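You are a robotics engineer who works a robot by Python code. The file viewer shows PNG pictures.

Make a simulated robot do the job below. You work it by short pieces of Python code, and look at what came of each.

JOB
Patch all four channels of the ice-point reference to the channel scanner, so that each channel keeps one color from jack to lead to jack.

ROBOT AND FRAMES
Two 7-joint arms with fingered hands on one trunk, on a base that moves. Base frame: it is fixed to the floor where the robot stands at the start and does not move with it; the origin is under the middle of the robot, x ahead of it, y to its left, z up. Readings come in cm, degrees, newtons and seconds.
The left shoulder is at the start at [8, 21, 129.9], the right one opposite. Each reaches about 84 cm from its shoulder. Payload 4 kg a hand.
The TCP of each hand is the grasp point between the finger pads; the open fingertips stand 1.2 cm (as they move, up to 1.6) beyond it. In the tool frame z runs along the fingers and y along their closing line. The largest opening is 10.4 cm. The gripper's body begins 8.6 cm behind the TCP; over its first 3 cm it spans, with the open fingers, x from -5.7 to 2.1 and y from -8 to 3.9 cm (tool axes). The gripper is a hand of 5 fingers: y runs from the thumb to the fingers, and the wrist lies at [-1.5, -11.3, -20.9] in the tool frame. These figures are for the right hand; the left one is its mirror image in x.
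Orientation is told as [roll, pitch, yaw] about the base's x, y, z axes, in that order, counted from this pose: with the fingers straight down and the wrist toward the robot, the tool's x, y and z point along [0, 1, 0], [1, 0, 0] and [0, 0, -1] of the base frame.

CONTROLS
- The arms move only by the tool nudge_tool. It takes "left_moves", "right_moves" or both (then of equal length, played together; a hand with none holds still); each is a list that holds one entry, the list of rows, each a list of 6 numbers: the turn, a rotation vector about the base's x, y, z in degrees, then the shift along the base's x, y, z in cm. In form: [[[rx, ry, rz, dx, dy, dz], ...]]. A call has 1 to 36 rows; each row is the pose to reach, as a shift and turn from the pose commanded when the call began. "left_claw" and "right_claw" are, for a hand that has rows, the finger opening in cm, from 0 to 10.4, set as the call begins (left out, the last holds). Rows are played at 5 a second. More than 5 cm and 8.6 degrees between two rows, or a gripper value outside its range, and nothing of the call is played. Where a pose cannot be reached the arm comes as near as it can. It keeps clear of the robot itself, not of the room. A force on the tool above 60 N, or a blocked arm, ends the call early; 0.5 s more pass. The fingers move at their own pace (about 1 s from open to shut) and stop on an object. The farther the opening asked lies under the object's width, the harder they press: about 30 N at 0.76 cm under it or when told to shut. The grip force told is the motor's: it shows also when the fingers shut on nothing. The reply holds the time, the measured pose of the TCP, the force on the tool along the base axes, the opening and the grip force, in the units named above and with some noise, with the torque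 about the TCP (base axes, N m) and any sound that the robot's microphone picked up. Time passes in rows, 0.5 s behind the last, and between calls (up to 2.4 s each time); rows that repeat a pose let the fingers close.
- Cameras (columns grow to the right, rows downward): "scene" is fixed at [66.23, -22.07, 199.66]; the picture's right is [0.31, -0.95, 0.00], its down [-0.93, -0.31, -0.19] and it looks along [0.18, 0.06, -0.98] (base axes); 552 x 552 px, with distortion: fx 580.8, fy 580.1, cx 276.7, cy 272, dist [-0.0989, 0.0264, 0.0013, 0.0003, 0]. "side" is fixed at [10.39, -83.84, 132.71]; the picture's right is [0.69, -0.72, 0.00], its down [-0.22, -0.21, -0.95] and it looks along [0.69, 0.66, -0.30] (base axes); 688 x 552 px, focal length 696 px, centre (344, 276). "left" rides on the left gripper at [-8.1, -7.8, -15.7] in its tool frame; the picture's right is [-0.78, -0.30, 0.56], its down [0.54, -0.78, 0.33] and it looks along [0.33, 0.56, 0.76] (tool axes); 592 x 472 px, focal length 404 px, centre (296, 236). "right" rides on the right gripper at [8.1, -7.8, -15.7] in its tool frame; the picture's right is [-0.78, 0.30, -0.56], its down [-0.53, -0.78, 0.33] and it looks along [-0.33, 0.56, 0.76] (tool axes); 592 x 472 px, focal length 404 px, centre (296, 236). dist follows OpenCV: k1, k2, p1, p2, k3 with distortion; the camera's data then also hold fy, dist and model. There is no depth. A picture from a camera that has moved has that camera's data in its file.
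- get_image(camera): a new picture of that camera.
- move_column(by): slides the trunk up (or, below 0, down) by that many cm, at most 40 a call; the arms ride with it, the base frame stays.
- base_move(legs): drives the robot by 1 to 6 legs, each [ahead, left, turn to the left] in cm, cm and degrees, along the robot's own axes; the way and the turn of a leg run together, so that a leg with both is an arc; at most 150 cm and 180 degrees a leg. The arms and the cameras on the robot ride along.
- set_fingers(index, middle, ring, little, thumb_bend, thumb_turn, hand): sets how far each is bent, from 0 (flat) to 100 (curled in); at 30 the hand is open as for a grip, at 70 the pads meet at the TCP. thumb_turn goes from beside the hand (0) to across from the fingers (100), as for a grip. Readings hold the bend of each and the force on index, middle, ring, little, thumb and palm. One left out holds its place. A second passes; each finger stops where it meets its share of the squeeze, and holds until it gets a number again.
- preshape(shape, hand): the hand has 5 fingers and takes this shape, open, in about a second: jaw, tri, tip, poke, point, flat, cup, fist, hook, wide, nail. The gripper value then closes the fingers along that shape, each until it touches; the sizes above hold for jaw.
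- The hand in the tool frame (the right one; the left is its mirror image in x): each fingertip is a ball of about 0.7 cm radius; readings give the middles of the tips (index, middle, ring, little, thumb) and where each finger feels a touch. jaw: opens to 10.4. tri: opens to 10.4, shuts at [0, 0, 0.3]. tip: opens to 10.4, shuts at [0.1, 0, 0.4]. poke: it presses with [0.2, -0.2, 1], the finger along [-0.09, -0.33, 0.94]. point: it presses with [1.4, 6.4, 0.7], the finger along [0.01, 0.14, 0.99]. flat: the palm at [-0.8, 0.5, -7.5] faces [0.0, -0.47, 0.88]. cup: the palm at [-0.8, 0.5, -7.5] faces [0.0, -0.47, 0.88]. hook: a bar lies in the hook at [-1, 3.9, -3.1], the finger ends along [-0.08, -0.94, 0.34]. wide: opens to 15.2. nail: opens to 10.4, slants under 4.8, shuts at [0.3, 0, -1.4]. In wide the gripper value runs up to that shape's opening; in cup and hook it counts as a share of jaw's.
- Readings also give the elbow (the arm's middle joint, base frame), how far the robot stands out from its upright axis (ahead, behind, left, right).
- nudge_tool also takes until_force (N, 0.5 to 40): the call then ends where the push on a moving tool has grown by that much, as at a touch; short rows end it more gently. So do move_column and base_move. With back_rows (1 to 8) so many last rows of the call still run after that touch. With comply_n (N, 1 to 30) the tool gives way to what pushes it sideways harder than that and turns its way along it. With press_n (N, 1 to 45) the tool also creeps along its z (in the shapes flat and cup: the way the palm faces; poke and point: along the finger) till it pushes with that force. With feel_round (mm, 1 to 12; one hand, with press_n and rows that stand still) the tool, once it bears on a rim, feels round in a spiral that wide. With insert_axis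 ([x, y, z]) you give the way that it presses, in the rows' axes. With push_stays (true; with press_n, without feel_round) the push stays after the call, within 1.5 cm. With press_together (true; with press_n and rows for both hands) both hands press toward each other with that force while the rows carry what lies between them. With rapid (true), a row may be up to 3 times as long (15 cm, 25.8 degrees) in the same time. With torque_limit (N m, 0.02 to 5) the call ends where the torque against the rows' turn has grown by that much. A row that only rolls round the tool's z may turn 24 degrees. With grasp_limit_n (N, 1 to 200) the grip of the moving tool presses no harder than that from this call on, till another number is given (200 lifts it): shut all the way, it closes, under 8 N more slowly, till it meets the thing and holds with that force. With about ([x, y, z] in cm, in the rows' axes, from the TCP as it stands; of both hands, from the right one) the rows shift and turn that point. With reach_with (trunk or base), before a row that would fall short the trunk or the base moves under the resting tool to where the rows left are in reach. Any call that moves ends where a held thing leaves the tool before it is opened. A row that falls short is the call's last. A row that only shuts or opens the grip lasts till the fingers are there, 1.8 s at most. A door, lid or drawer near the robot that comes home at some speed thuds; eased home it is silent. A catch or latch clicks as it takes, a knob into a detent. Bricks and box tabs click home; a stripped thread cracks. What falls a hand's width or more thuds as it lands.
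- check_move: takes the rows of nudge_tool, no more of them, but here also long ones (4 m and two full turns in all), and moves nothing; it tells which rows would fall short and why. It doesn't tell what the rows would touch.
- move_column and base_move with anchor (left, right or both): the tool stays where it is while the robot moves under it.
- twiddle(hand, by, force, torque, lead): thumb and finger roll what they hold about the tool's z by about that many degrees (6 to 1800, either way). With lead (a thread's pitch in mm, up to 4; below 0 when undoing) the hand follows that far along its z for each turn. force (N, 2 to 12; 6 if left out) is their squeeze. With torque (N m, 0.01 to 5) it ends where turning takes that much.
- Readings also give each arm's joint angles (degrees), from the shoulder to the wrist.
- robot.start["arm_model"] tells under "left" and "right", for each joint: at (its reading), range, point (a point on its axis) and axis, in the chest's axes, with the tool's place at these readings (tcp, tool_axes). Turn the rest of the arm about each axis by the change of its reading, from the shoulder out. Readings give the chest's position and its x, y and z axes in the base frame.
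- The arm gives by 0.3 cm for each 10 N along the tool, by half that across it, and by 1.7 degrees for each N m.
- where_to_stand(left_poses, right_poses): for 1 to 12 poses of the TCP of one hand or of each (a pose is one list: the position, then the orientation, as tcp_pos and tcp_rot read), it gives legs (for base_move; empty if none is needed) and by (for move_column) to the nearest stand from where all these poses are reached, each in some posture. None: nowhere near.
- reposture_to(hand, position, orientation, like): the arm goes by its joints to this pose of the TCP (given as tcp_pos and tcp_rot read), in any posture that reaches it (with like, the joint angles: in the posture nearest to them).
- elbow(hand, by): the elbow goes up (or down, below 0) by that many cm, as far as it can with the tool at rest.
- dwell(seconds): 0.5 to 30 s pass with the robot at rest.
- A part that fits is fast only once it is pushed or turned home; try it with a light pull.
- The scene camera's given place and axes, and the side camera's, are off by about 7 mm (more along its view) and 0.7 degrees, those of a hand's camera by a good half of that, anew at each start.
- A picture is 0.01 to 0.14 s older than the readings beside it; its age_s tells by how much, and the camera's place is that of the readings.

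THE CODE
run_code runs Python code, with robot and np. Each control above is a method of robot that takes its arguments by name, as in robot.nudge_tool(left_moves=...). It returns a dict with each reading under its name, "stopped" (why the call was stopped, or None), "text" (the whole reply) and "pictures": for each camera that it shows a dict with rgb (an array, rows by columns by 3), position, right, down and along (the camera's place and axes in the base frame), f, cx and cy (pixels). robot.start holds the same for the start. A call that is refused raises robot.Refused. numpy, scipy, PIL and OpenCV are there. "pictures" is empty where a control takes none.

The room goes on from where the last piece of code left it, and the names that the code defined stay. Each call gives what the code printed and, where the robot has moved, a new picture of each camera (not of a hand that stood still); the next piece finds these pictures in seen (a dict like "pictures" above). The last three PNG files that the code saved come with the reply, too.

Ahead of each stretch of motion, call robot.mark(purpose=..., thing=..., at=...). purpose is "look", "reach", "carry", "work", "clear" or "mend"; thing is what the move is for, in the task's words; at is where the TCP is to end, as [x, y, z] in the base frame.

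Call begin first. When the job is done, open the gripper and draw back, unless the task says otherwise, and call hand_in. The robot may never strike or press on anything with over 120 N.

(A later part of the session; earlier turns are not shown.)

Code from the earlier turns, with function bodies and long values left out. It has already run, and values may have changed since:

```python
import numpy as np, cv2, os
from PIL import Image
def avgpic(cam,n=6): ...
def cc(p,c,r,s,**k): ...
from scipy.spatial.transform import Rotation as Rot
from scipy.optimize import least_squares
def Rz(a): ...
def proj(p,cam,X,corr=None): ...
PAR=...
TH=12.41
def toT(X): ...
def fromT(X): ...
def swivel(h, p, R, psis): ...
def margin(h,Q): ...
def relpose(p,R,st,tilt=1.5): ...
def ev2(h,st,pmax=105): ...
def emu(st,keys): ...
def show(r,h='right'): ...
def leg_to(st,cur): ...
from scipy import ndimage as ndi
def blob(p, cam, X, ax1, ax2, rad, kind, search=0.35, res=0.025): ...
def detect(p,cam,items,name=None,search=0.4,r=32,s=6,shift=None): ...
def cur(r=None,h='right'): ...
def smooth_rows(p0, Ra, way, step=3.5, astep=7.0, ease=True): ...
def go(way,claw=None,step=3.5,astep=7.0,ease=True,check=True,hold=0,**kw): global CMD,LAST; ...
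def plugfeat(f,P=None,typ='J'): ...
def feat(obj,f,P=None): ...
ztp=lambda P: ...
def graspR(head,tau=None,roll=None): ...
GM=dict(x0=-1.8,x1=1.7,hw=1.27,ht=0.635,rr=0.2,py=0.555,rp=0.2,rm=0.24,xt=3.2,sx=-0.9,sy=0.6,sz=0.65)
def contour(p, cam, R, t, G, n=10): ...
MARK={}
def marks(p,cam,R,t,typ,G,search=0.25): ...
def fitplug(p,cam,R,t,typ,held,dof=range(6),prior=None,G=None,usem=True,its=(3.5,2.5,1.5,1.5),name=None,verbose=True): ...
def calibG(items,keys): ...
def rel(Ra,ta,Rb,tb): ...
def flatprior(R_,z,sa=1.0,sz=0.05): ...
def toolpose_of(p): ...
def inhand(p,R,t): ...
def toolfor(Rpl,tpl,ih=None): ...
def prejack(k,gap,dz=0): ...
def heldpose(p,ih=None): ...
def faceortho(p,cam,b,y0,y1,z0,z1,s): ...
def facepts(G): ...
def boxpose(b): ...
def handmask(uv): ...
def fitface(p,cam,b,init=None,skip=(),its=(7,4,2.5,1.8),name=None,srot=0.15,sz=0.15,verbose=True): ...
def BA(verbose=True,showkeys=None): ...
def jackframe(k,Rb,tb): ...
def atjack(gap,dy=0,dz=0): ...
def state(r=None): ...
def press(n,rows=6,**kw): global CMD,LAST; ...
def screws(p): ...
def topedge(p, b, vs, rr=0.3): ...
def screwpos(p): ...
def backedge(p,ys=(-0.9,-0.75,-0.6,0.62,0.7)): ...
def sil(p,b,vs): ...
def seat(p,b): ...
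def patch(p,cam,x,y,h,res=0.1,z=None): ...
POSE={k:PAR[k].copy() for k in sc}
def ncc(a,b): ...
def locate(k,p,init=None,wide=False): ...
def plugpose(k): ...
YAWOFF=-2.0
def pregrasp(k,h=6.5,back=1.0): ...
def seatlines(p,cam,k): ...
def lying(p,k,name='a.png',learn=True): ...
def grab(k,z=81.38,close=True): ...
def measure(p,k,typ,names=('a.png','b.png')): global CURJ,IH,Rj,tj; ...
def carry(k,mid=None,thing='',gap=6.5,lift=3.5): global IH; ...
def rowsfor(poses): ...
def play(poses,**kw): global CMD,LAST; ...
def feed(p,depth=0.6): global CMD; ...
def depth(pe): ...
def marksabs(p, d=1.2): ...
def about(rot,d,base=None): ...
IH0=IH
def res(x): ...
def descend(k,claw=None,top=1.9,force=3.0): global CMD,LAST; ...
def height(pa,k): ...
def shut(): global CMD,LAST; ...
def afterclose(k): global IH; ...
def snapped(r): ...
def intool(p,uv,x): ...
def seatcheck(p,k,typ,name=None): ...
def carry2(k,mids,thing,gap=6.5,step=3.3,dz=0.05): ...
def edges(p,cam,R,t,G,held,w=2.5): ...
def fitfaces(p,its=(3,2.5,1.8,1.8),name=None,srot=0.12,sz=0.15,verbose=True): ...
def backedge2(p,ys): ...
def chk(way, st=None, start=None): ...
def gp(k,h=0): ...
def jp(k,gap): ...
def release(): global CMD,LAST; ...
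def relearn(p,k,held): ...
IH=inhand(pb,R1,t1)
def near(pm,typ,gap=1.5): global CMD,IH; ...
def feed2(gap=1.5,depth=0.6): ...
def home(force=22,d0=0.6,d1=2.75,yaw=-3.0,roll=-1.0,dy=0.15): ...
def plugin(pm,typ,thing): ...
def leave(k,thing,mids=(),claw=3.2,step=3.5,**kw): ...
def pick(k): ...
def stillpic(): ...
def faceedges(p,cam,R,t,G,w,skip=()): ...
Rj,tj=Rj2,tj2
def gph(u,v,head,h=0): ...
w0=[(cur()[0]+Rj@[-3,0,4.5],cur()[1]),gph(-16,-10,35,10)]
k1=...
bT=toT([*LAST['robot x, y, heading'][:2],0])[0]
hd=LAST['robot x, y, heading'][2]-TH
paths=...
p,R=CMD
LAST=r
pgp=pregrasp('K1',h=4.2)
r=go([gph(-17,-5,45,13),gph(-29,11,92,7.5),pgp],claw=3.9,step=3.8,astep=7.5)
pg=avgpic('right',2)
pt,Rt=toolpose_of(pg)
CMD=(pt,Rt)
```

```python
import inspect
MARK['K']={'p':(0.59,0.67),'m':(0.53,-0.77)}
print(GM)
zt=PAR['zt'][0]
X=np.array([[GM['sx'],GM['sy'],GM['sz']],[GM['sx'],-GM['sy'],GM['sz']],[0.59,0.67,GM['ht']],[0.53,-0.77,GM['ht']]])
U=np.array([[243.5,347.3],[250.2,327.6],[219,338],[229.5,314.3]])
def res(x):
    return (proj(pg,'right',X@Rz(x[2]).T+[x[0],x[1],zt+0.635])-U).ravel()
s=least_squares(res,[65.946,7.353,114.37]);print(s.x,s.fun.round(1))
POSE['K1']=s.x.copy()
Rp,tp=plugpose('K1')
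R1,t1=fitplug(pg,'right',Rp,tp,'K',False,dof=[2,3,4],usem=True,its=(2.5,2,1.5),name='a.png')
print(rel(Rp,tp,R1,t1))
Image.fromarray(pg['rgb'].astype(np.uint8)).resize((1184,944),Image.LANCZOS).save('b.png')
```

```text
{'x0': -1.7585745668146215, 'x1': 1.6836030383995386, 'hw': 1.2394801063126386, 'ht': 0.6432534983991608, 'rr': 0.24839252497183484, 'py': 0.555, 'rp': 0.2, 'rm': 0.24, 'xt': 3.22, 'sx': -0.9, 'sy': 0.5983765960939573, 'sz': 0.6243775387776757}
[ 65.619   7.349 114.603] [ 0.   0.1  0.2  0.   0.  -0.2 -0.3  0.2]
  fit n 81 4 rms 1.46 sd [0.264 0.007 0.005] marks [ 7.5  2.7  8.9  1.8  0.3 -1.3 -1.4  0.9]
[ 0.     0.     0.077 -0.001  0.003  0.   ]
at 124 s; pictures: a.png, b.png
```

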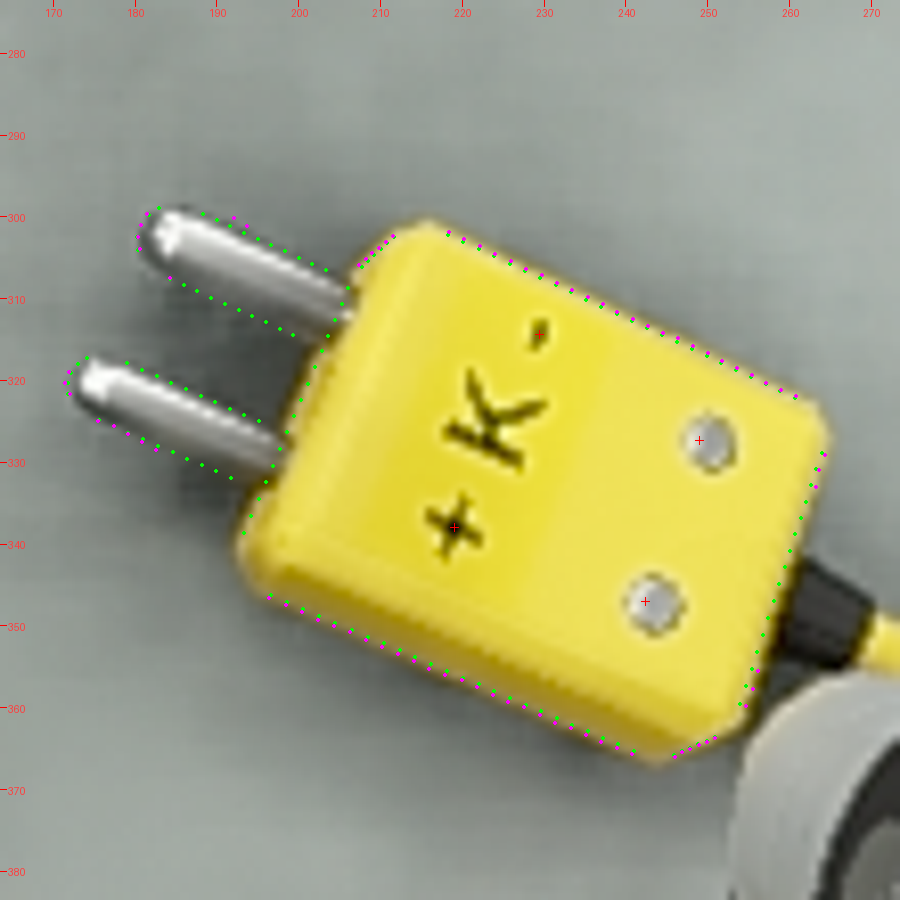

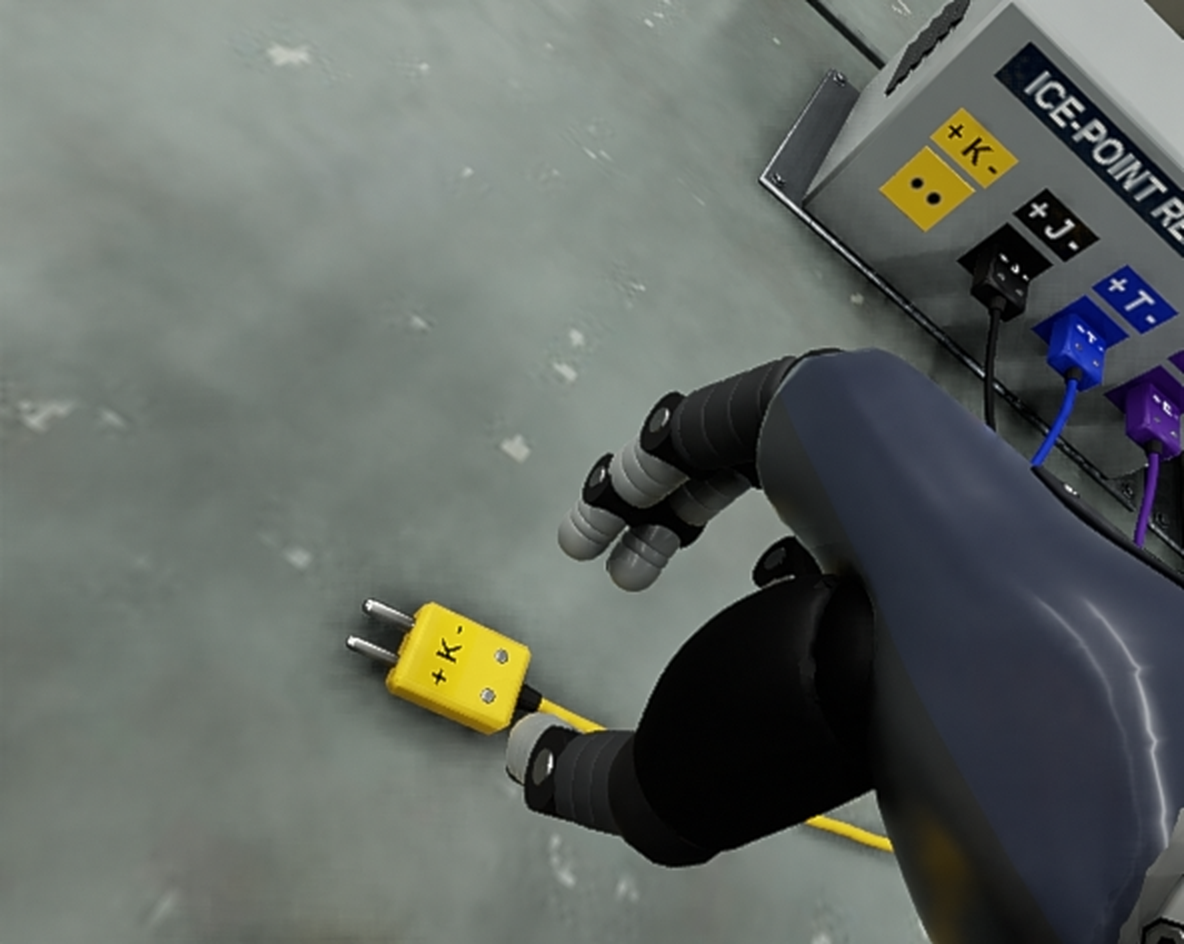

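```python
POSE['K1']=np.array([t1[0],t1[1],np.degrees(np.arctan2(R1[1,0],R1[0,0]))])
```

```text
at 124 s; pictures: none, as the robot has not moved
```

```python
def blob(p,cam,X,ax1,ax2,rad,kind,search=0.35,res=0.025):
    n=int((search+3*rad)/res);g=np.arange(-n,n+1)*res
    A,B=np.meshgrid(g,g,indexing='ij')
    P=X+A[...,None]*ax1+B[...,None]*ax2
    q=proj(p,cam,P.reshape(-1,3)).astype(np.float32)
    H,W=p['rgb'].shape[:2];c=proj(p,cam,X)[0]
    if not(3<c[0]<W-4 and 3<c[1]<H-4): return None
    im=cv2.remap(p['rgb'].astype(np.float32),q[:,0].reshape(A.shape),q[:,1].reshape(A.shape),cv2.INTER_CUBIC,borderMode=cv2.BORDER_REPLICATE)
    v=im.min(2) if kind=='bright' else (im[...,2]-0.5*(im[...,0]+im[...,1]) if kind=='grey' else -im.max(2))
    sg=rad/res/1.41
    Lg=-ndi.gaussian_laplace(v,sg)*sg*sg
    Lg[np.hypot(A,B)>search]=-1e9
    i,j=np.unravel_index(Lg.argmax(),Lg.shape)
    if np.hypot(A[i,j],B[i,j])>search-1.5*res: return None
    di=(Lg[i-1,j]-Lg[i+1,j])/(2*(Lg[i-1,j]-2*Lg[i,j]+Lg[i+1,j]));dj=(Lg[i,j-1]-Lg[i,j+1])/(2*(Lg[i,j-1]-2*Lg[i,j]+Lg[i,j+1]))
    Y=X+(A[i,j]+di*res)*ax1+(B[i,j]+dj*res)*ax2
    return proj(p,cam,Y)[0],Lg[i,j],Y-X
def marks(p,cam,R,t,typ,G,search=0.25):
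    o=[]
    M=MARK.get(typ,{'p':(0.6,0.68),'m':(0.55,-0.8)})
    for f,X,rad in(('s+',(G['sx'],G['sy'],G['sz']),0.2),('s-',(G['sx'],-G['sy'],G['sz']),0.2),('p',(*M['p'],G['ht']),0.2),('m',(*M['m'],G['ht']),0.14)):
        kind='bright' if typ!='K' else('dark' if f in('p','m') else 'grey')
        X=np.array(X,float);d=blob(p,cam,R@X+t,R[:,0],R[:,1],rad,kind,search)
        if d: o.append((f,X,d[0],R.T@d[2]))
    return o
Rp,tp=plugpose('K1')
R1,t1=fitplug(pg,'right',Rp,tp,'K',False,dof=[2,3,4],usem=True,its=(2.5,2,1.5),name='a.png')
print(rel(Rp,tp,R1,t1))
for m in marks(pg,'right',R1,t1,'K',GM): print(m[0],m[2],m[3])
POSE['K1']=np.array([t1[0],t1[1],np.degrees(np.arctan2(R1[1,0],R1[0,0]))]);print(POSE['K1'])
print(toolpose_of(pg)[0],CMD[0],cur()[0])
```

```text
fit n 81 4 rms 0.72 sd [0.221 0.005 0.004] marks [ 0.5  0.5  0.7  0.5 -0.1 -1.2 -1.5  1.1]
[ 0.     0.    -0.106  0.001  0.003  0.   ]
s+ [243.43  347.383] [ 0.006 -0.002  0.   ]
s- [250.254 327.64 ] [ 0.008 -0.001  0.   ]
p [219.018 338.016] [-0.004  0.008  0.   ]
m [229.424 314.38 ] [-0.008 -0.014  0.   ]
[ 65.614   7.347 114.575]
[66.327  6.109 85.653] [66.327  6.109 85.653] [66.57  6.14 85.72]
at 124 s; pictures: a.png
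```

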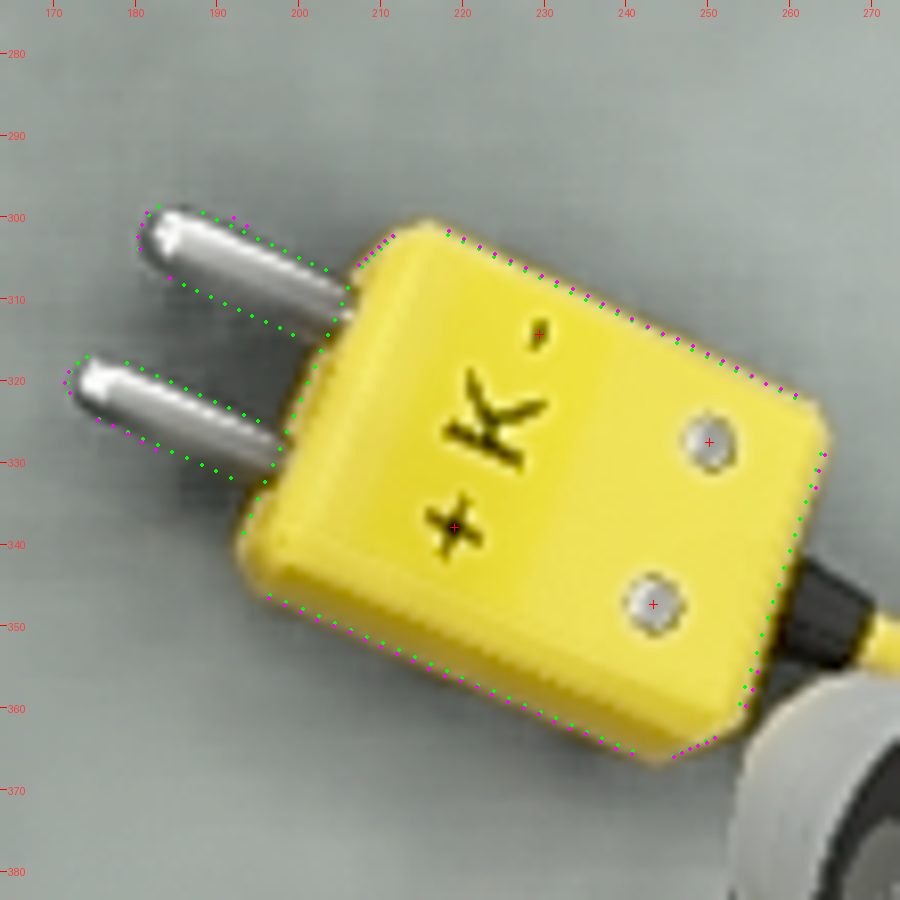

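```python
MARK['K']={'p':(0.586,0.678),'m':(0.522,-0.784)}
ok=pick('K1');print(ok)
```

```text
t 127.3 stopped stopped in row 13 (right hand): the force on the tool changed by as much as was asked; the commanded pose now lies on the row's line, as far along as the tool got
 tcp [66.01  6.99 81.24] T [-31.093  13.847  81.24 ] rot [7.2, -1.8, 22.1] F [1.4, -0.1, -0.2] M [0.01, 0.01, 0.04]
 grip 4.0 0.1 ff [0.1, 0.1, 0.1, 0.0, 0.1, 0.0] bend [55.0, 55.0, 95.0, 96.0, 54.0, 100.0]
 tips [[0.81, 2.7, 0.41], [-0.8, 2.74, 0.43], [-2.52, -0.59, -5.53], [-3.65, -0.73, -6.02], [0.01, -2.75, 0.22]]
 q [-16.9, -38.2, -2.0, 104.7, -39.6, -40.6, 74.5] elbow [46.67, -27.82, 111.38]
 base [32.73, -2.2, 51.7] chest [32.89, -2.4, 133.95] [0.6228, 0.7823, -0.0016] left [63.12, 45.98, 103.41]
  fit n 88 4 rms 0.68 sd [0.312 0.331 0.231 0.015 0.018 0.04 ] marks [ 1.   2.9  2.   1.5 -1.3  0.3  0.3 -1. ]
tcp in plug frame [-0.432 -0.109  0.409] yaw -1.36518867572035 
 tips [[0.3455524374346382, -2.841708337097457, 0.1966133515284121], [-1.2506241336211656, -2.844365640696736, -0.019020497143884544], [-0.3182048436618977, 2.6291096304521804, 0.09526218846928255]]
t 129.2 stopped None
 tcp [65.95  6.93 81.32] T [-31.165  13.802  81.32 ] rot [7.2, -1.9, 22.1] F [-0.3, -0.7, 0.6] M [-0.01, 0.01, 0.01]
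 grip 1.52 30.5 ff [14.0, 15.7, 0.0, 0.1, 29.7, 0.0] bend [63.0, 63.0, 100.0, 100.0, 62.0, 100.0]
 tips [[1.01, 1.45, 0.38], [-0.56, 1.68, 0.35], [-2.37, -0.76, -6.27], [-3.54, -0.65, -6.84], [-0.16, -1.85, 0.19]]
 q [-16.9, -38.3, -1.9, 104.7, -39.6, -40.5, 74.6] elbow [46.62, -28.18, 111.89]
 base [32.73, -2.2, 51.7] chest [32.88, -2.41, 133.96] [0.6228, 0.7823, -0.0015] left [63.11, 45.97, 103.43]
  fit n 33 4 rms 0.67 sd [0.618 0.55  0.252 0.023 0.025 0.052] marks [ 0.3  1.4 -0.4 -0.1  0.2  0.3 -0.9 -1. ]
[ 0.096 -0.659  3.965 -0.097 -0.159 -0.043] IH [ 0.421 -0.114  0.605]
True
at 129 s; pictures: scene, right, side, a.png, c.png
```

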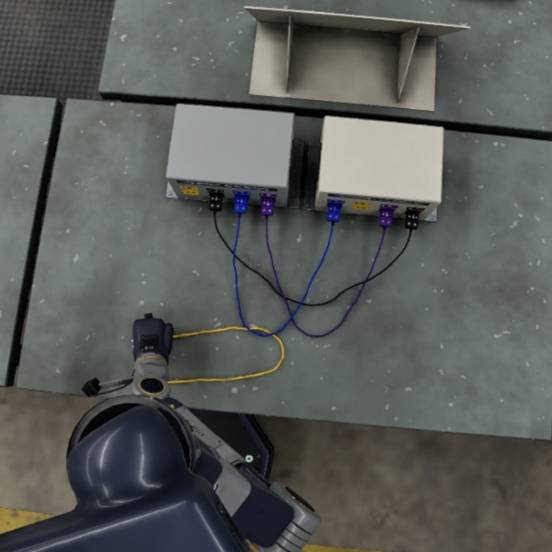

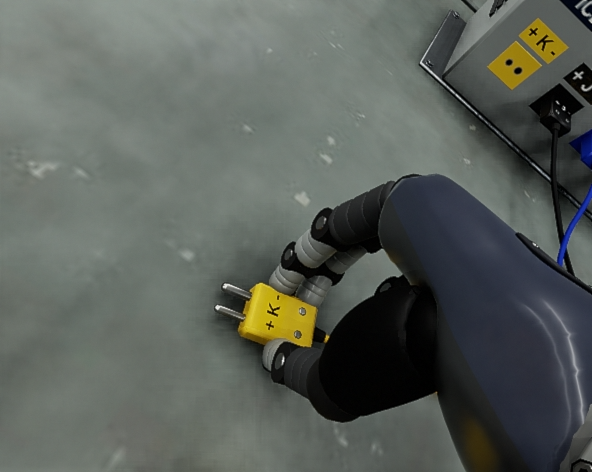

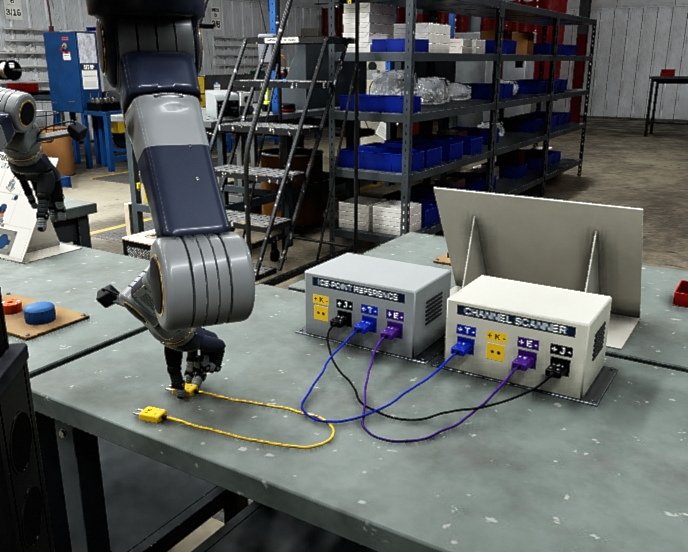

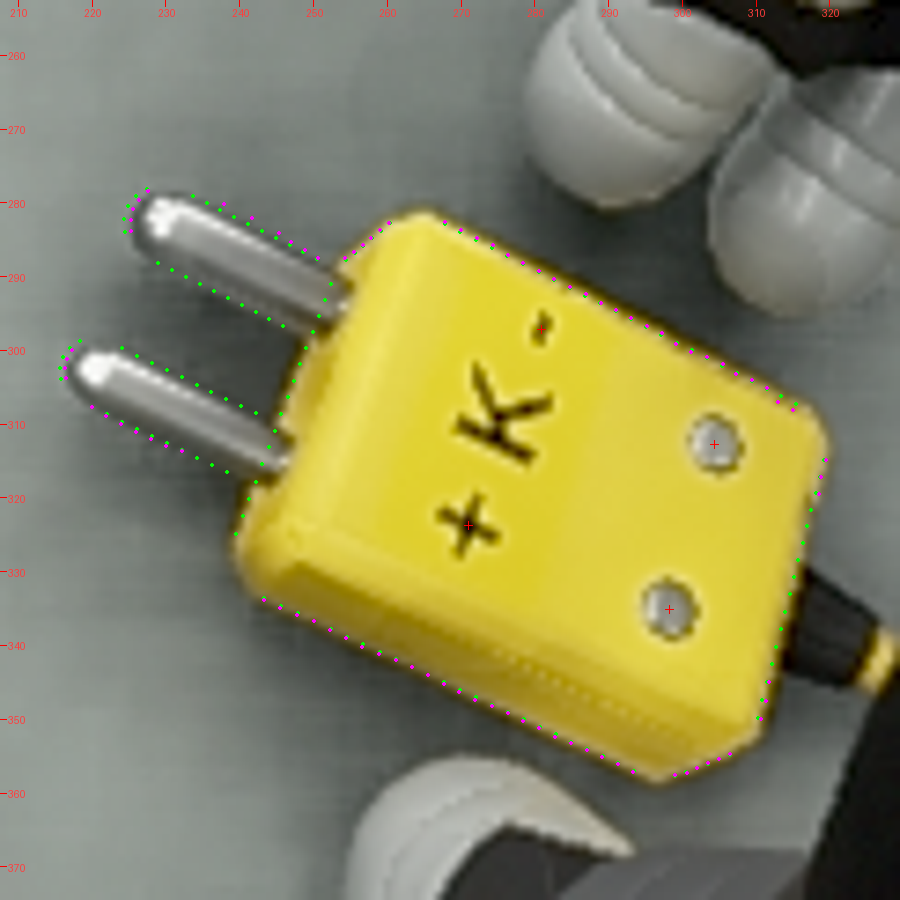

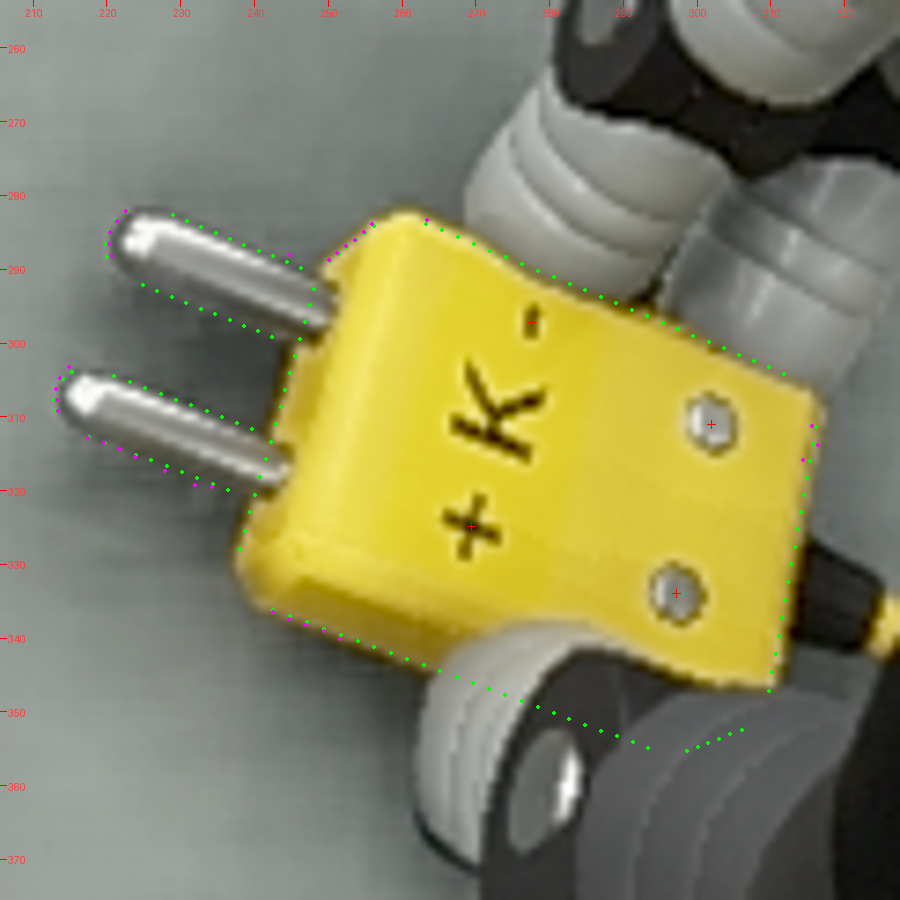

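```python
r=carry2('sK',[(0,-31.8,13.6,84),(0.15,-34,5,92),(0.45,-32,-6,96),(0.8,-22,-20,94),(0.97,-13,-26.5,89.5)],'yellow lead, first plug, to the scanner K jack')
if not r['stopped']:
    pm=stillpic(); measure(pm,'sK','K'); print(IH[1])
```

```text
rows 21 err [0.026 0.01  0.139] [-0.053  0.146  0.141]
t 133.9 stopped None
 tcp [ 95.23 -28.69  86.17] T [-10.224 -27.279  86.17 ] rot [6.5, -2.0, -84.0] F [-0.1, -0.3, -0.5] M [0.05, 0.0, 0.0]
 grip 1.53 29.9 ff [16.6, 14.0, 0.1, 0.0, 30.5, 0.0] bend [63.0, 64.0, 100.0, 100.0, 62.0, 100.0]
 tips [[0.8, 1.59, 0.37], [-1.1, 1.45, 0.43], [-2.49, -0.44, -6.45], [-3.59, -0.58, -7.07], [0.0, -1.86, 0.39]]
 q [24.2, 24.5, 58.8, 73.2, -53.1, -61.9, 67.4] elbow [63.68, -2.42, 106.4]
 base [32.73, -2.2, 51.7] chest [33.07, -2.48, 133.97] [0.6228, 0.7824, -0.0023] left [63.14, 45.94, 103.43]
waited 2 1.3312535612535612
  fit n 63 4 rms 0.53 sd [0.601 0.516 0.254 0.016 0.03  0.054] marks [-0.9  3.   0.6  0.1  0.3 -0.2  0.9 -0.9]
 plug change in hand [  0.834   1.629 -10.194  -0.038  -0.072  -0.028]
  face n [('scn', 79)] inl 77 rms 0.37 x [-0.05  -0.05   0.027 -0.028 -0.108  0.122] sd [0.111 0.087 0.035 0.028 0.03  0.054]
 plug in jack frame: rot [  0.763   1.831 -10.235] tip mid [-6.573 -0.613 -0.124]  jack vs model [-0.013 -0.125  0.132]
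 picture pose - reading [-0.022 -0.105 -0.052] [-0.094 -0.006 -0.153]  reading - cmd [0.027 0.004 0.139]
[ 0.388 -0.039  0.632]
at 134 s; pictures: scene, right, side, a.png, b.png
```

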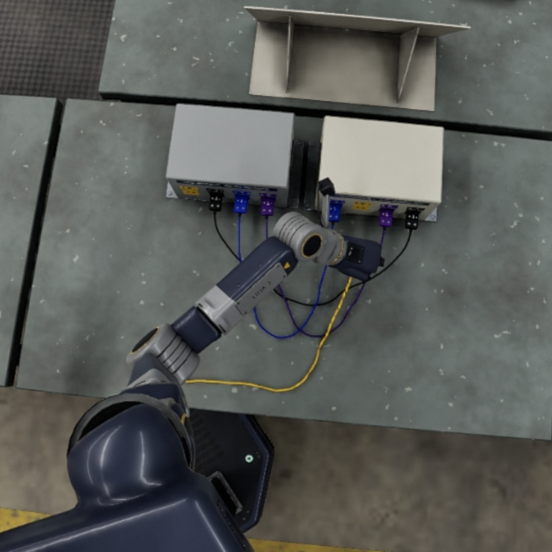

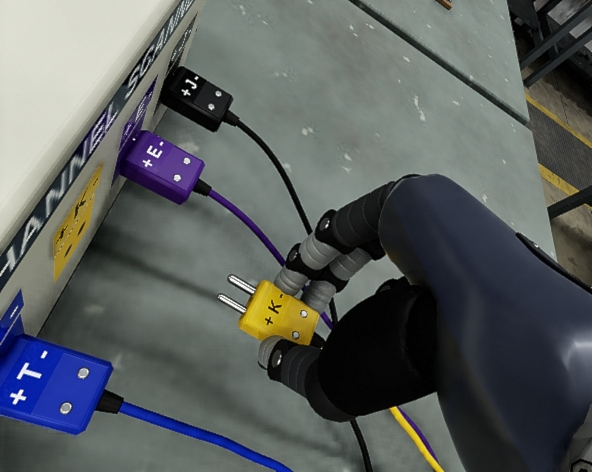

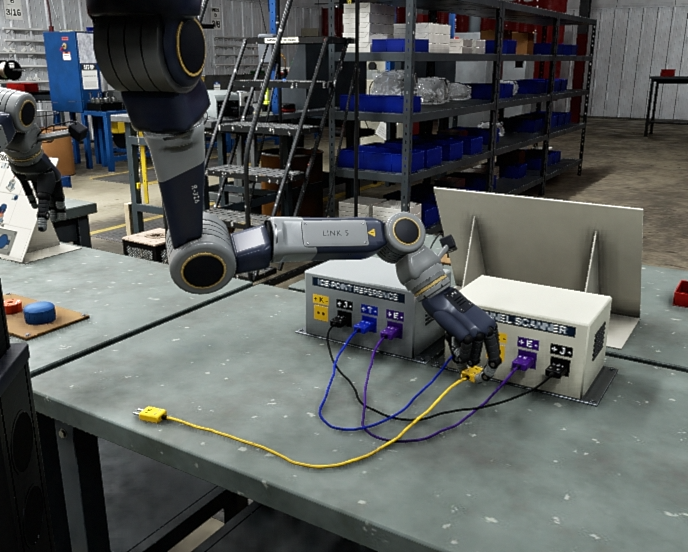

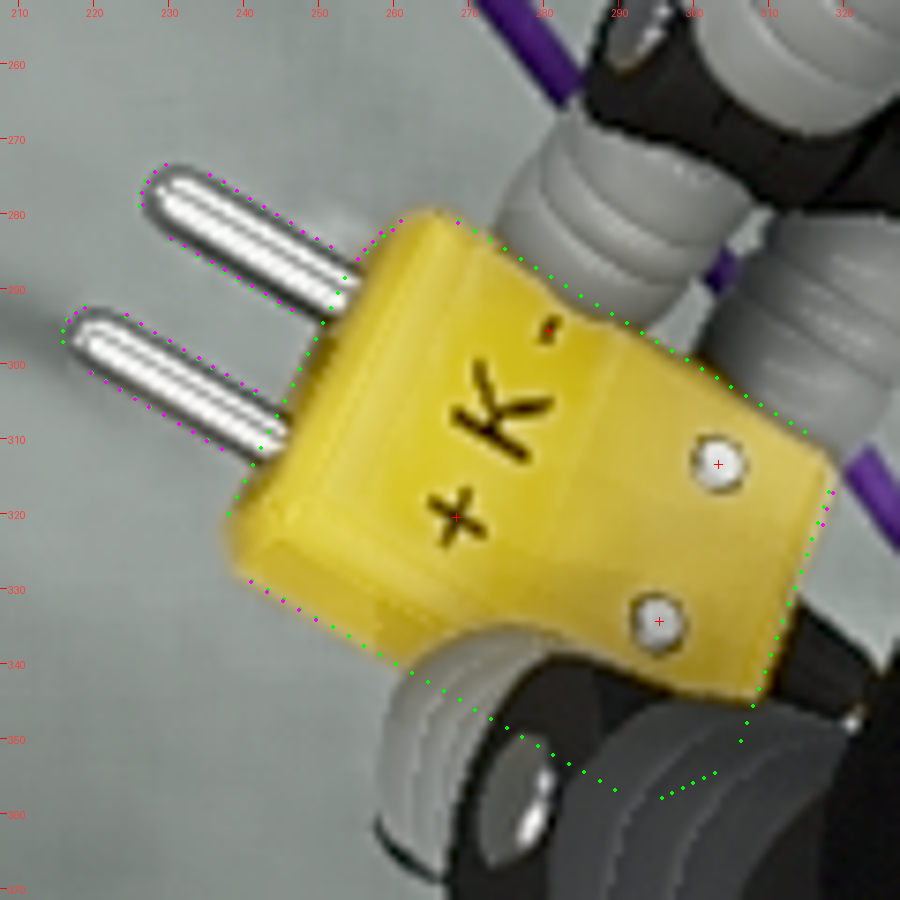

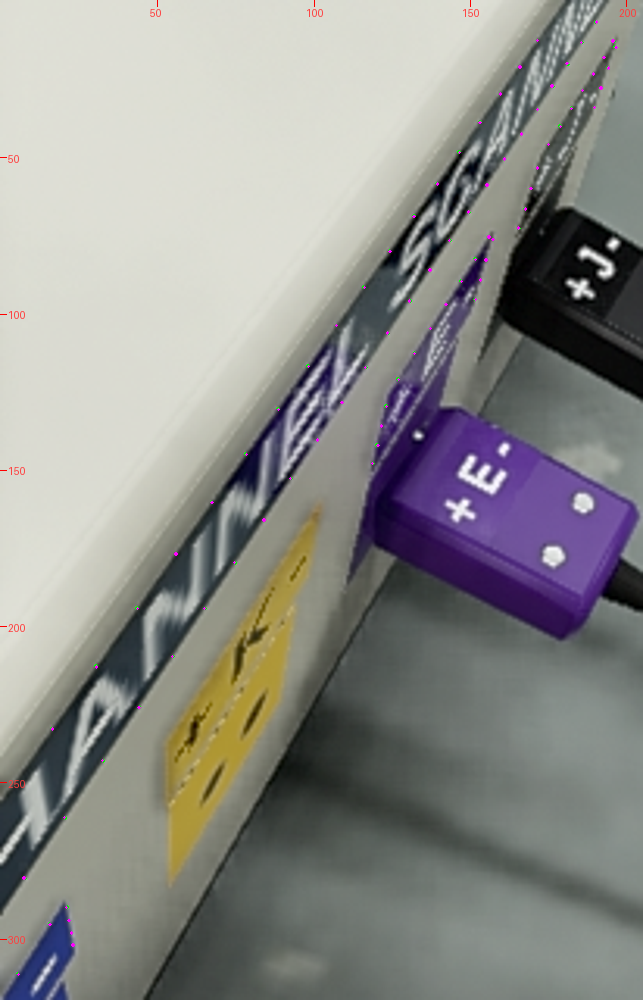

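```python
pts=[proj(pm,'right',tj+Rj@[0,s*GM['py'],0])[0] for s in(1,-1)];print(pts)
cc(pm,proj(pm,'right',tj)[0],45,10,gain=1.4,pts=pts).save('b.png')
p2=avgpic('right',3);Rh,th=heldpose(p2)
R1,t1=fitplug(p2,'right',Rh,th,'K',True,its=(3,2,1.5),prior=lambda R1,t1: rel(Rh,th,R1,t1)/[4,4,8,0.4,0.4,0.2]);print(rel(Rh,th,R1,t1))
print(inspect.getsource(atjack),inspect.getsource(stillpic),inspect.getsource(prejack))
print('IH rot',Rot.from_matrix(IH0[0].T@IH[0]).as_rotvec(degrees=True),IH0[1],IH[1])
# the seated neighbours as a cross-check of the jack frame
for k,typ in(('sE','E'),('sT','T')):
    try: print(k,seatcheck(pm,k,typ))
    except Exception as e: print(e)
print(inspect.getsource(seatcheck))
chk([atjack(3),atjack(1.5),atjack(0),atjack(-2.7)],CMD)
```

```text
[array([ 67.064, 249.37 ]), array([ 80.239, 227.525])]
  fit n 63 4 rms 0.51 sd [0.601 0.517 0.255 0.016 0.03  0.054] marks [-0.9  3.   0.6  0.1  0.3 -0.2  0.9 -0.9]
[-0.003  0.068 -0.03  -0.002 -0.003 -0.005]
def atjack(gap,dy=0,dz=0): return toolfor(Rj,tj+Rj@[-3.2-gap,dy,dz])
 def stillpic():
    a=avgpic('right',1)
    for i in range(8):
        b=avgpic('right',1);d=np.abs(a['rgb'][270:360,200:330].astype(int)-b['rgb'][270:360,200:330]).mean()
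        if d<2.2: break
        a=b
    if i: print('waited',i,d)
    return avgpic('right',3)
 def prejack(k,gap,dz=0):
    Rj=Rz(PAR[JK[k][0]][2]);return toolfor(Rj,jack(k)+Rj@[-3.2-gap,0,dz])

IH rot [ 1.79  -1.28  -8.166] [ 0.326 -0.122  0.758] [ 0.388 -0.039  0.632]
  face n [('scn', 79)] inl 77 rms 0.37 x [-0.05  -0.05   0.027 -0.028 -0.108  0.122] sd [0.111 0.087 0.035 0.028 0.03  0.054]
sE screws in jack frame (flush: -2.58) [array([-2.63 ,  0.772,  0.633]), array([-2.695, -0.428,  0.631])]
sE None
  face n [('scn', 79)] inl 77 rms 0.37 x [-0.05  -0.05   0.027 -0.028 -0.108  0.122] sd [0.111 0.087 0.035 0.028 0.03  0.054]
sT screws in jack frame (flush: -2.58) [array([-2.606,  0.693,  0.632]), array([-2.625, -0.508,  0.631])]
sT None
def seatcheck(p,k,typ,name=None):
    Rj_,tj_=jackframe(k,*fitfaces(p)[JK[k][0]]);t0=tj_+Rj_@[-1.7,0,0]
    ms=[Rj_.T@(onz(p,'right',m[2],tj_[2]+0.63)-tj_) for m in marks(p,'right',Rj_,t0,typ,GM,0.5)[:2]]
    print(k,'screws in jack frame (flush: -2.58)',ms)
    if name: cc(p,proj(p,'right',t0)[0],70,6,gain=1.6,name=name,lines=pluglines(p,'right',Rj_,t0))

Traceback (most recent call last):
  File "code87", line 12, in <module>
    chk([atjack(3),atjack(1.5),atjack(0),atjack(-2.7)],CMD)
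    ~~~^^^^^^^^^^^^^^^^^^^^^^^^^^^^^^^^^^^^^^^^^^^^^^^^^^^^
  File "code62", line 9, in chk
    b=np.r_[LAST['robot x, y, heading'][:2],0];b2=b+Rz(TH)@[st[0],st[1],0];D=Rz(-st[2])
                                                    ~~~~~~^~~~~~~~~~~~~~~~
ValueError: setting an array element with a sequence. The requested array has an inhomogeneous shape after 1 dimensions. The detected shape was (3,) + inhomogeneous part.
at 134 s; pictures: b.png
```

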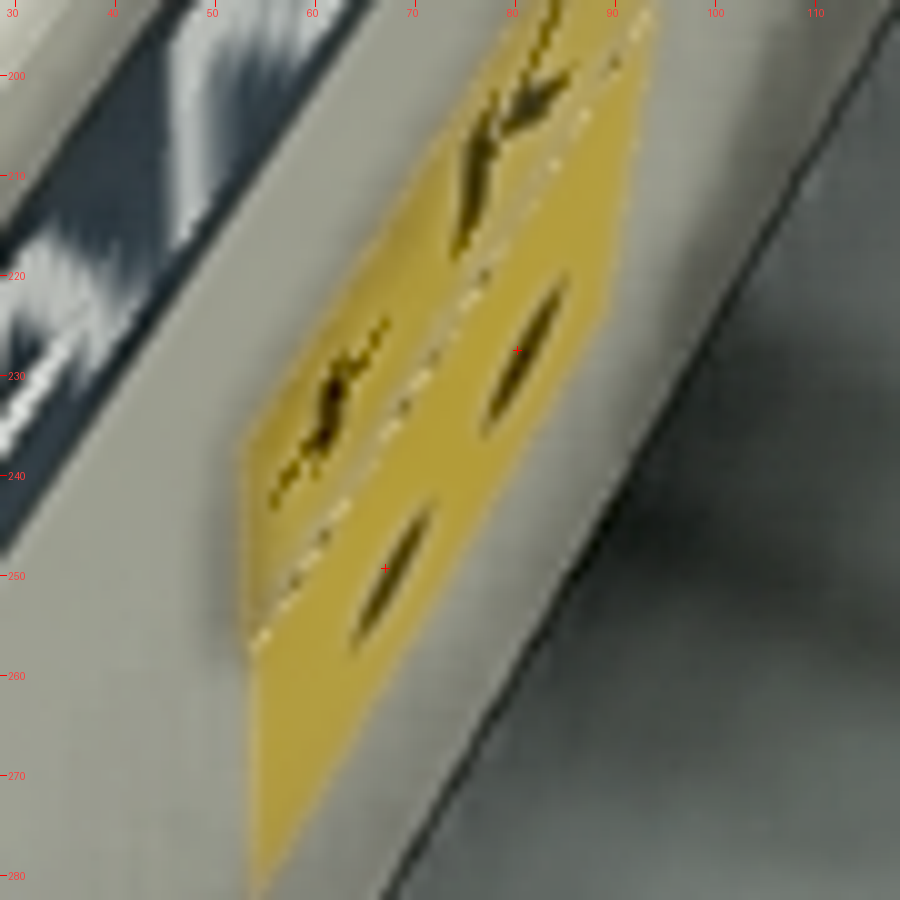

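```python
CMD=toolpose_of(pm)
t=robot.check_move(right_moves=[rowsfor([atjack(3),atjack(1.5),atjack(0),atjack(-2.7)])])['text'];print(t)
if 'every row is in reach' in t:
    r,pe=plugin(pm,'K','yellow lead, first plug, into the scanner K jack')
    if r: print('snap' in r['text'], r['text'][-300:])
```

```text
every row is in reach
right fingertips at the last pose, as now bent (base frame): [[105.5, -28.1, 85.9], [103.6, -28.6, 85.6], [100.7, -27.1, 92.1], [99.4, -27.3, 92.5], [103.8, -25.1, 85.7]]
rows 4 err [ 0.054 -0.041 -0.014] [ 0.036 -0.058  0.497]
t 135.3 stopped None
 tcp [100.18 -27.8   86.11] T [ -5.198 -27.473  86.11 ] rot [8.4, -2.8, -73.5] F [0.1, 0.3, -0.6] M [-0.03, -0.04, -0.01]
 grip 1.5 30.4 ff [13.7, 15.6, 0.1, 0.1, 29.5, 0.0] bend [64.0, 63.0, 100.0, 100.0, 62.0, 100.0]
 tips [[0.87, 1.39, 0.43], [-1.01, 1.78, 0.42], [-2.49, -0.44, -6.45], [-3.59, -0.58, -7.07], [-0.29, -1.69, 0.32]]
 q [29.2, 28.3, 55.4, 67.3, -51.2, -53.5, 59.4] elbow [65.85, -3.03, 107.05]
 base [32.73, -2.2, 51.7] chest [33.08, -2.49, 133.97] [0.6228, 0.7823, -0.0022] left [63.15, 45.93, 103.44]
 => tip in jack frame [-1.455 -0.02  -0.011] rot [ 0.023 -0.065  0.497] F [ 0.161  0.272 -0.6  ] M [-0.038 -0.033 -0.01 ]
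["right joints allow a turn about the tool's z of: [80.0, -160.0]"]
  fit n 27 4 rms 5.11 sd [1.286 0.522 0.584 0.018 0.034 0.042] marks [ -7.1  -0.1   0.3   9.9   0.1 -26.    9.6  -9.9]
 change in hand [ 5.165 -1.469  3.238 -0.168  0.015 -0.019] tip [-0.173  0.189  0.07 ]
t 136.9 stopped None
 tcp [102.11 -27.37  86.21] T [ -3.221 -27.468  86.21 ] rot [6.6, -8.0, -76.8] F [-3.7, -2.3, 1.7] M [0.03, -0.01, -0.02]
 grip 1.5 29.8 ff [15.8, 14.8, 0.0, 0.1, 29.5, 0.1] bend [64.0, 63.0, 100.0, 100.0, 62.0, 100.0]
 tips [[0.87, 1.39, 0.43], [-0.95, 1.73, 0.39], [-2.49, -0.44, -6.45], [-3.59, -0.58, -7.07], [-0.26, -1.73, 0.27]]
 q [30.4, 32.1, 52.0, 59.2, -65.1, -54.2, 72.8] elbow [67.77, -2.72, 108.01]
 base [32.73, -2.2, 51.7] chest [33.01, -2.38, 133.98] [0.6231, 0.7821, -0.0017] left [63.13, 45.89, 103.34]
 => tip in jack frame [ 0.339 -0.086  0.051] rot [-0.078  0.07   0.274] F [-4.105 -1.458  1.701] M [ 0.027 -0.016 -0.02 ]
["right joints allow a turn about the tool's z of: [60.0, -170.0]"]
t 138.9 stopped None
 tcp [103.2  -27.05  86.19] T [ -2.087 -27.39   86.19 ] rot [6.0, -8.6, -80.9] F [-19.9, -6.2, 1.9] M [0.16, 0.07, -0.3]
 grip 1.47 29.7 ff [15.6, 15.9, 0.0, 0.1, 31.9, 0.0] bend [63.0, 61.0, 100.0, 100.0, 63.0, 100.0]
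 tips [[0.76, 1.56, 0.35], [-0.74, 1.73, 0.4], [-2.49, -0.44, -6.45], [-3.59, -0.58, -7.07], [-0.81, -1.49, 0.13]]
 q [33.4, 36.5, 49.9, 51.4, -72.1, -56.9, 81.0] elbow [69.86, -2.73, 109.16]
 base [32.72, -2.2, 51.7] chest [32.59, -2.64, 133.99] [0.623, 0.7822, 0.0005] left [62.94, 45.92, 103.42]
 => tip in jack frame [ 1.456 -0.267 -0.005] rot [-0.664  0.684 -3.912] F [-20.764  -1.807   1.912] M [ 0.171  0.035 -0.3  ]
["right joints allow a turn about the tool's z of: [50.0, -160.0]"]
False  allow a turn about the tool's z of: [50.0, -160.0]
trunk travel left (down, up): [-71.5, 12.5]
robot x, y, heading: [32.72, -2.2, 51.7]
stands out: [64.5, 27.0, 29.0, 74.2]
chest position: [32.59, -2.64, 133.99]
chest axes: [[0.623, 0.7822, 0.0005], [-0.7822, 0.623, -0.001], [-0.0011, 0.0002, 1.0]]
at 139 s; pictures: scene, right, side, c.png, a.png
```

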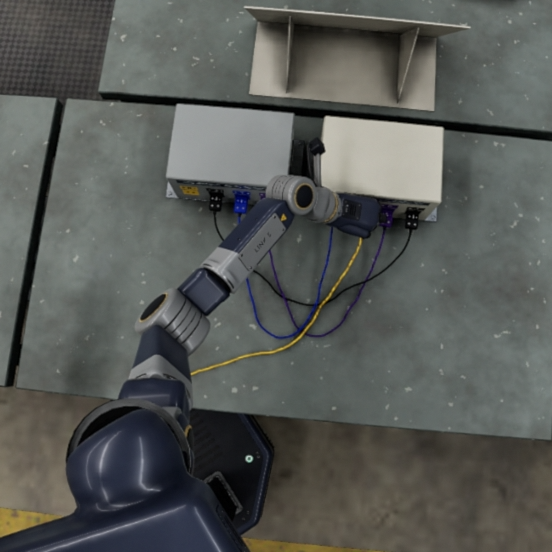

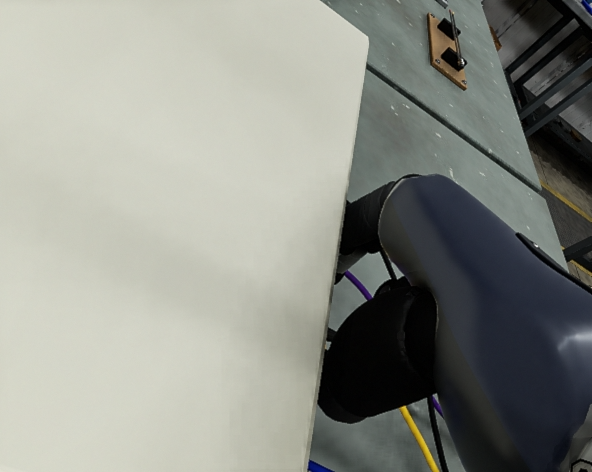

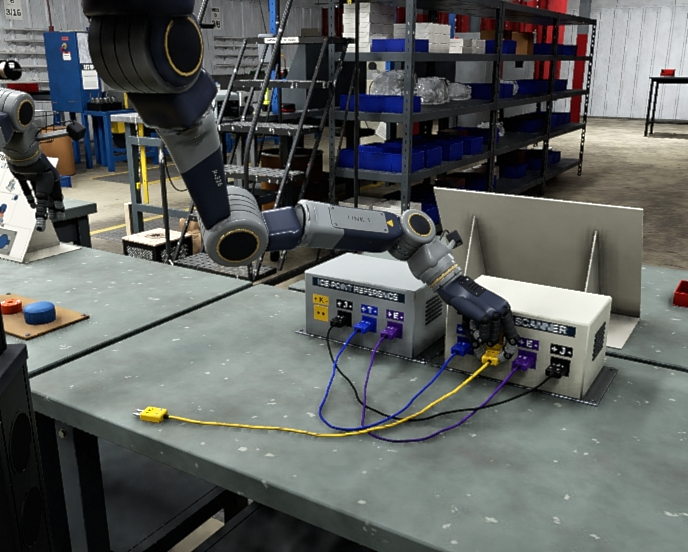

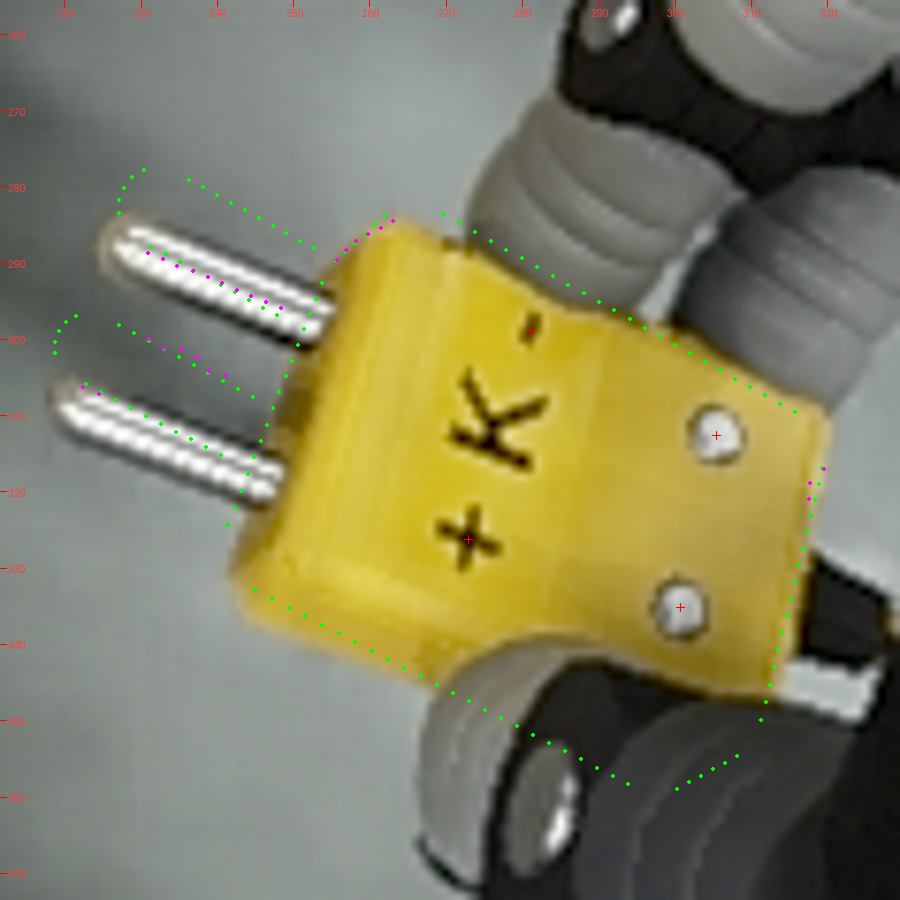

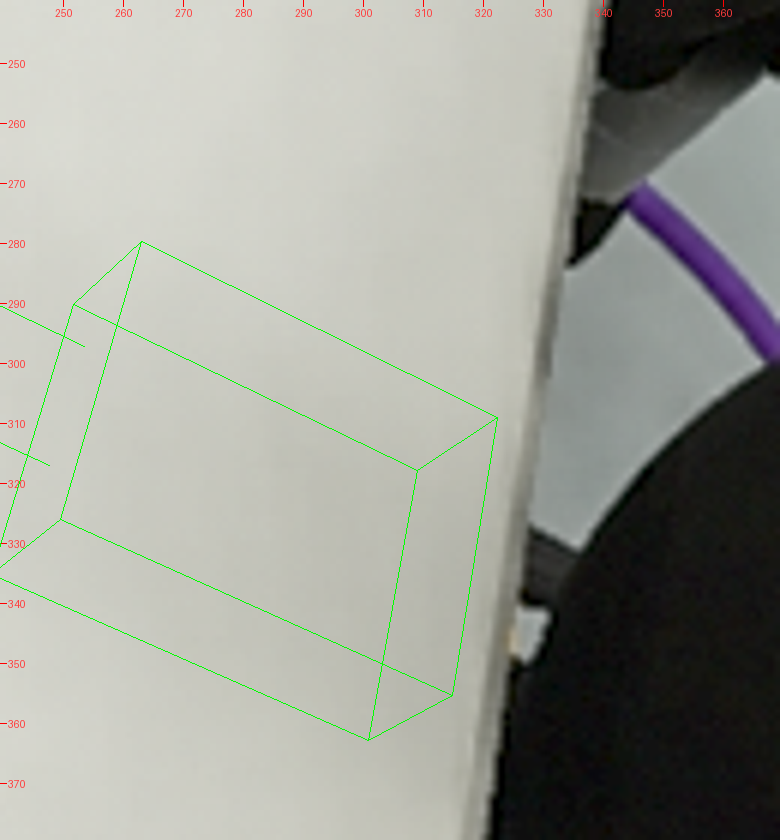

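```python
print(r['text'])
ps=avgpic('side',6)
c=proj(ps,'side',tj+Rj@[-1.7,0,0])[0];print(c)
cc(ps,c,40,11,gain=1.3,name='a.png')
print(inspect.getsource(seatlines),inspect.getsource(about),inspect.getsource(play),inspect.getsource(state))
```

```text
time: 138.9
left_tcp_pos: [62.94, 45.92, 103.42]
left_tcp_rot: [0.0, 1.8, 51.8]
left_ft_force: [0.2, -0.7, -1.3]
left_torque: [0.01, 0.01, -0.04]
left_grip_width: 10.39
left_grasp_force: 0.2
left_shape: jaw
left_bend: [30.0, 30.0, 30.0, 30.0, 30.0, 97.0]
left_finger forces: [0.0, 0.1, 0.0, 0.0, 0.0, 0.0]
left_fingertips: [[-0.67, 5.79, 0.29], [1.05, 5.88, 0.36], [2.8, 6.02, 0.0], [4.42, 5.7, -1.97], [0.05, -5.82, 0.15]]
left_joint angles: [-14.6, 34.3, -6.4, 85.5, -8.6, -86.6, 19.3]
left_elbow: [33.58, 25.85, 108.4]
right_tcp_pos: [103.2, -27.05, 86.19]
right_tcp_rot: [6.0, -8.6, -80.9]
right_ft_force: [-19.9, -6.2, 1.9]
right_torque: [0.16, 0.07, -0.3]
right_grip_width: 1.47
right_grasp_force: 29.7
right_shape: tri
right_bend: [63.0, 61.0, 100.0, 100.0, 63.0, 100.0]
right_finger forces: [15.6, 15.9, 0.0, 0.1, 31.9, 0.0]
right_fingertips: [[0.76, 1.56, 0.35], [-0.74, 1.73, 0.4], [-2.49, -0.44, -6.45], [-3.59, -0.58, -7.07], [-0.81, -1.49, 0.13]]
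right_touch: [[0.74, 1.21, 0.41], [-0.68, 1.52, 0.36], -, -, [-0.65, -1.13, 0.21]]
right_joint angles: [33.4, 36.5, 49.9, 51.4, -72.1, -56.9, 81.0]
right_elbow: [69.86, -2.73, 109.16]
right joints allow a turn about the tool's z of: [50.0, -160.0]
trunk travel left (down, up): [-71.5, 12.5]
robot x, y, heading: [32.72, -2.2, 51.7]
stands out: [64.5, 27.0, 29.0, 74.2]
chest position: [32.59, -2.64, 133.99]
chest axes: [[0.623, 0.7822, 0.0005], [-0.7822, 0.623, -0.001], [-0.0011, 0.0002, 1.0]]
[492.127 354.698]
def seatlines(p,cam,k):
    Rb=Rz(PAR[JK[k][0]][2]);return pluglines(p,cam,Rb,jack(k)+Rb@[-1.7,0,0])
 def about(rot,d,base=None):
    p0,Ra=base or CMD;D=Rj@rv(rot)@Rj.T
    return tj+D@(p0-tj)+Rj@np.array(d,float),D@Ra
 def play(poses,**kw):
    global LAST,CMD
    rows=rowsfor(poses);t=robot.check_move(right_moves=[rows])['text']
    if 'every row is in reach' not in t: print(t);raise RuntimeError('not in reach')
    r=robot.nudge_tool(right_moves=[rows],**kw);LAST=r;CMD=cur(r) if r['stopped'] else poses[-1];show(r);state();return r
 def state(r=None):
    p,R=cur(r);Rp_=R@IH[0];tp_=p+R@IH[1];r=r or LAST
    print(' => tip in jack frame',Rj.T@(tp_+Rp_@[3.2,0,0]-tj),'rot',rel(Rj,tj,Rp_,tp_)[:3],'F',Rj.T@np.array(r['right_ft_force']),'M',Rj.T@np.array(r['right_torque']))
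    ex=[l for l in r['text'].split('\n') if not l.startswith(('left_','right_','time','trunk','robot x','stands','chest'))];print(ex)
at 139 s; pictures: a.png
```

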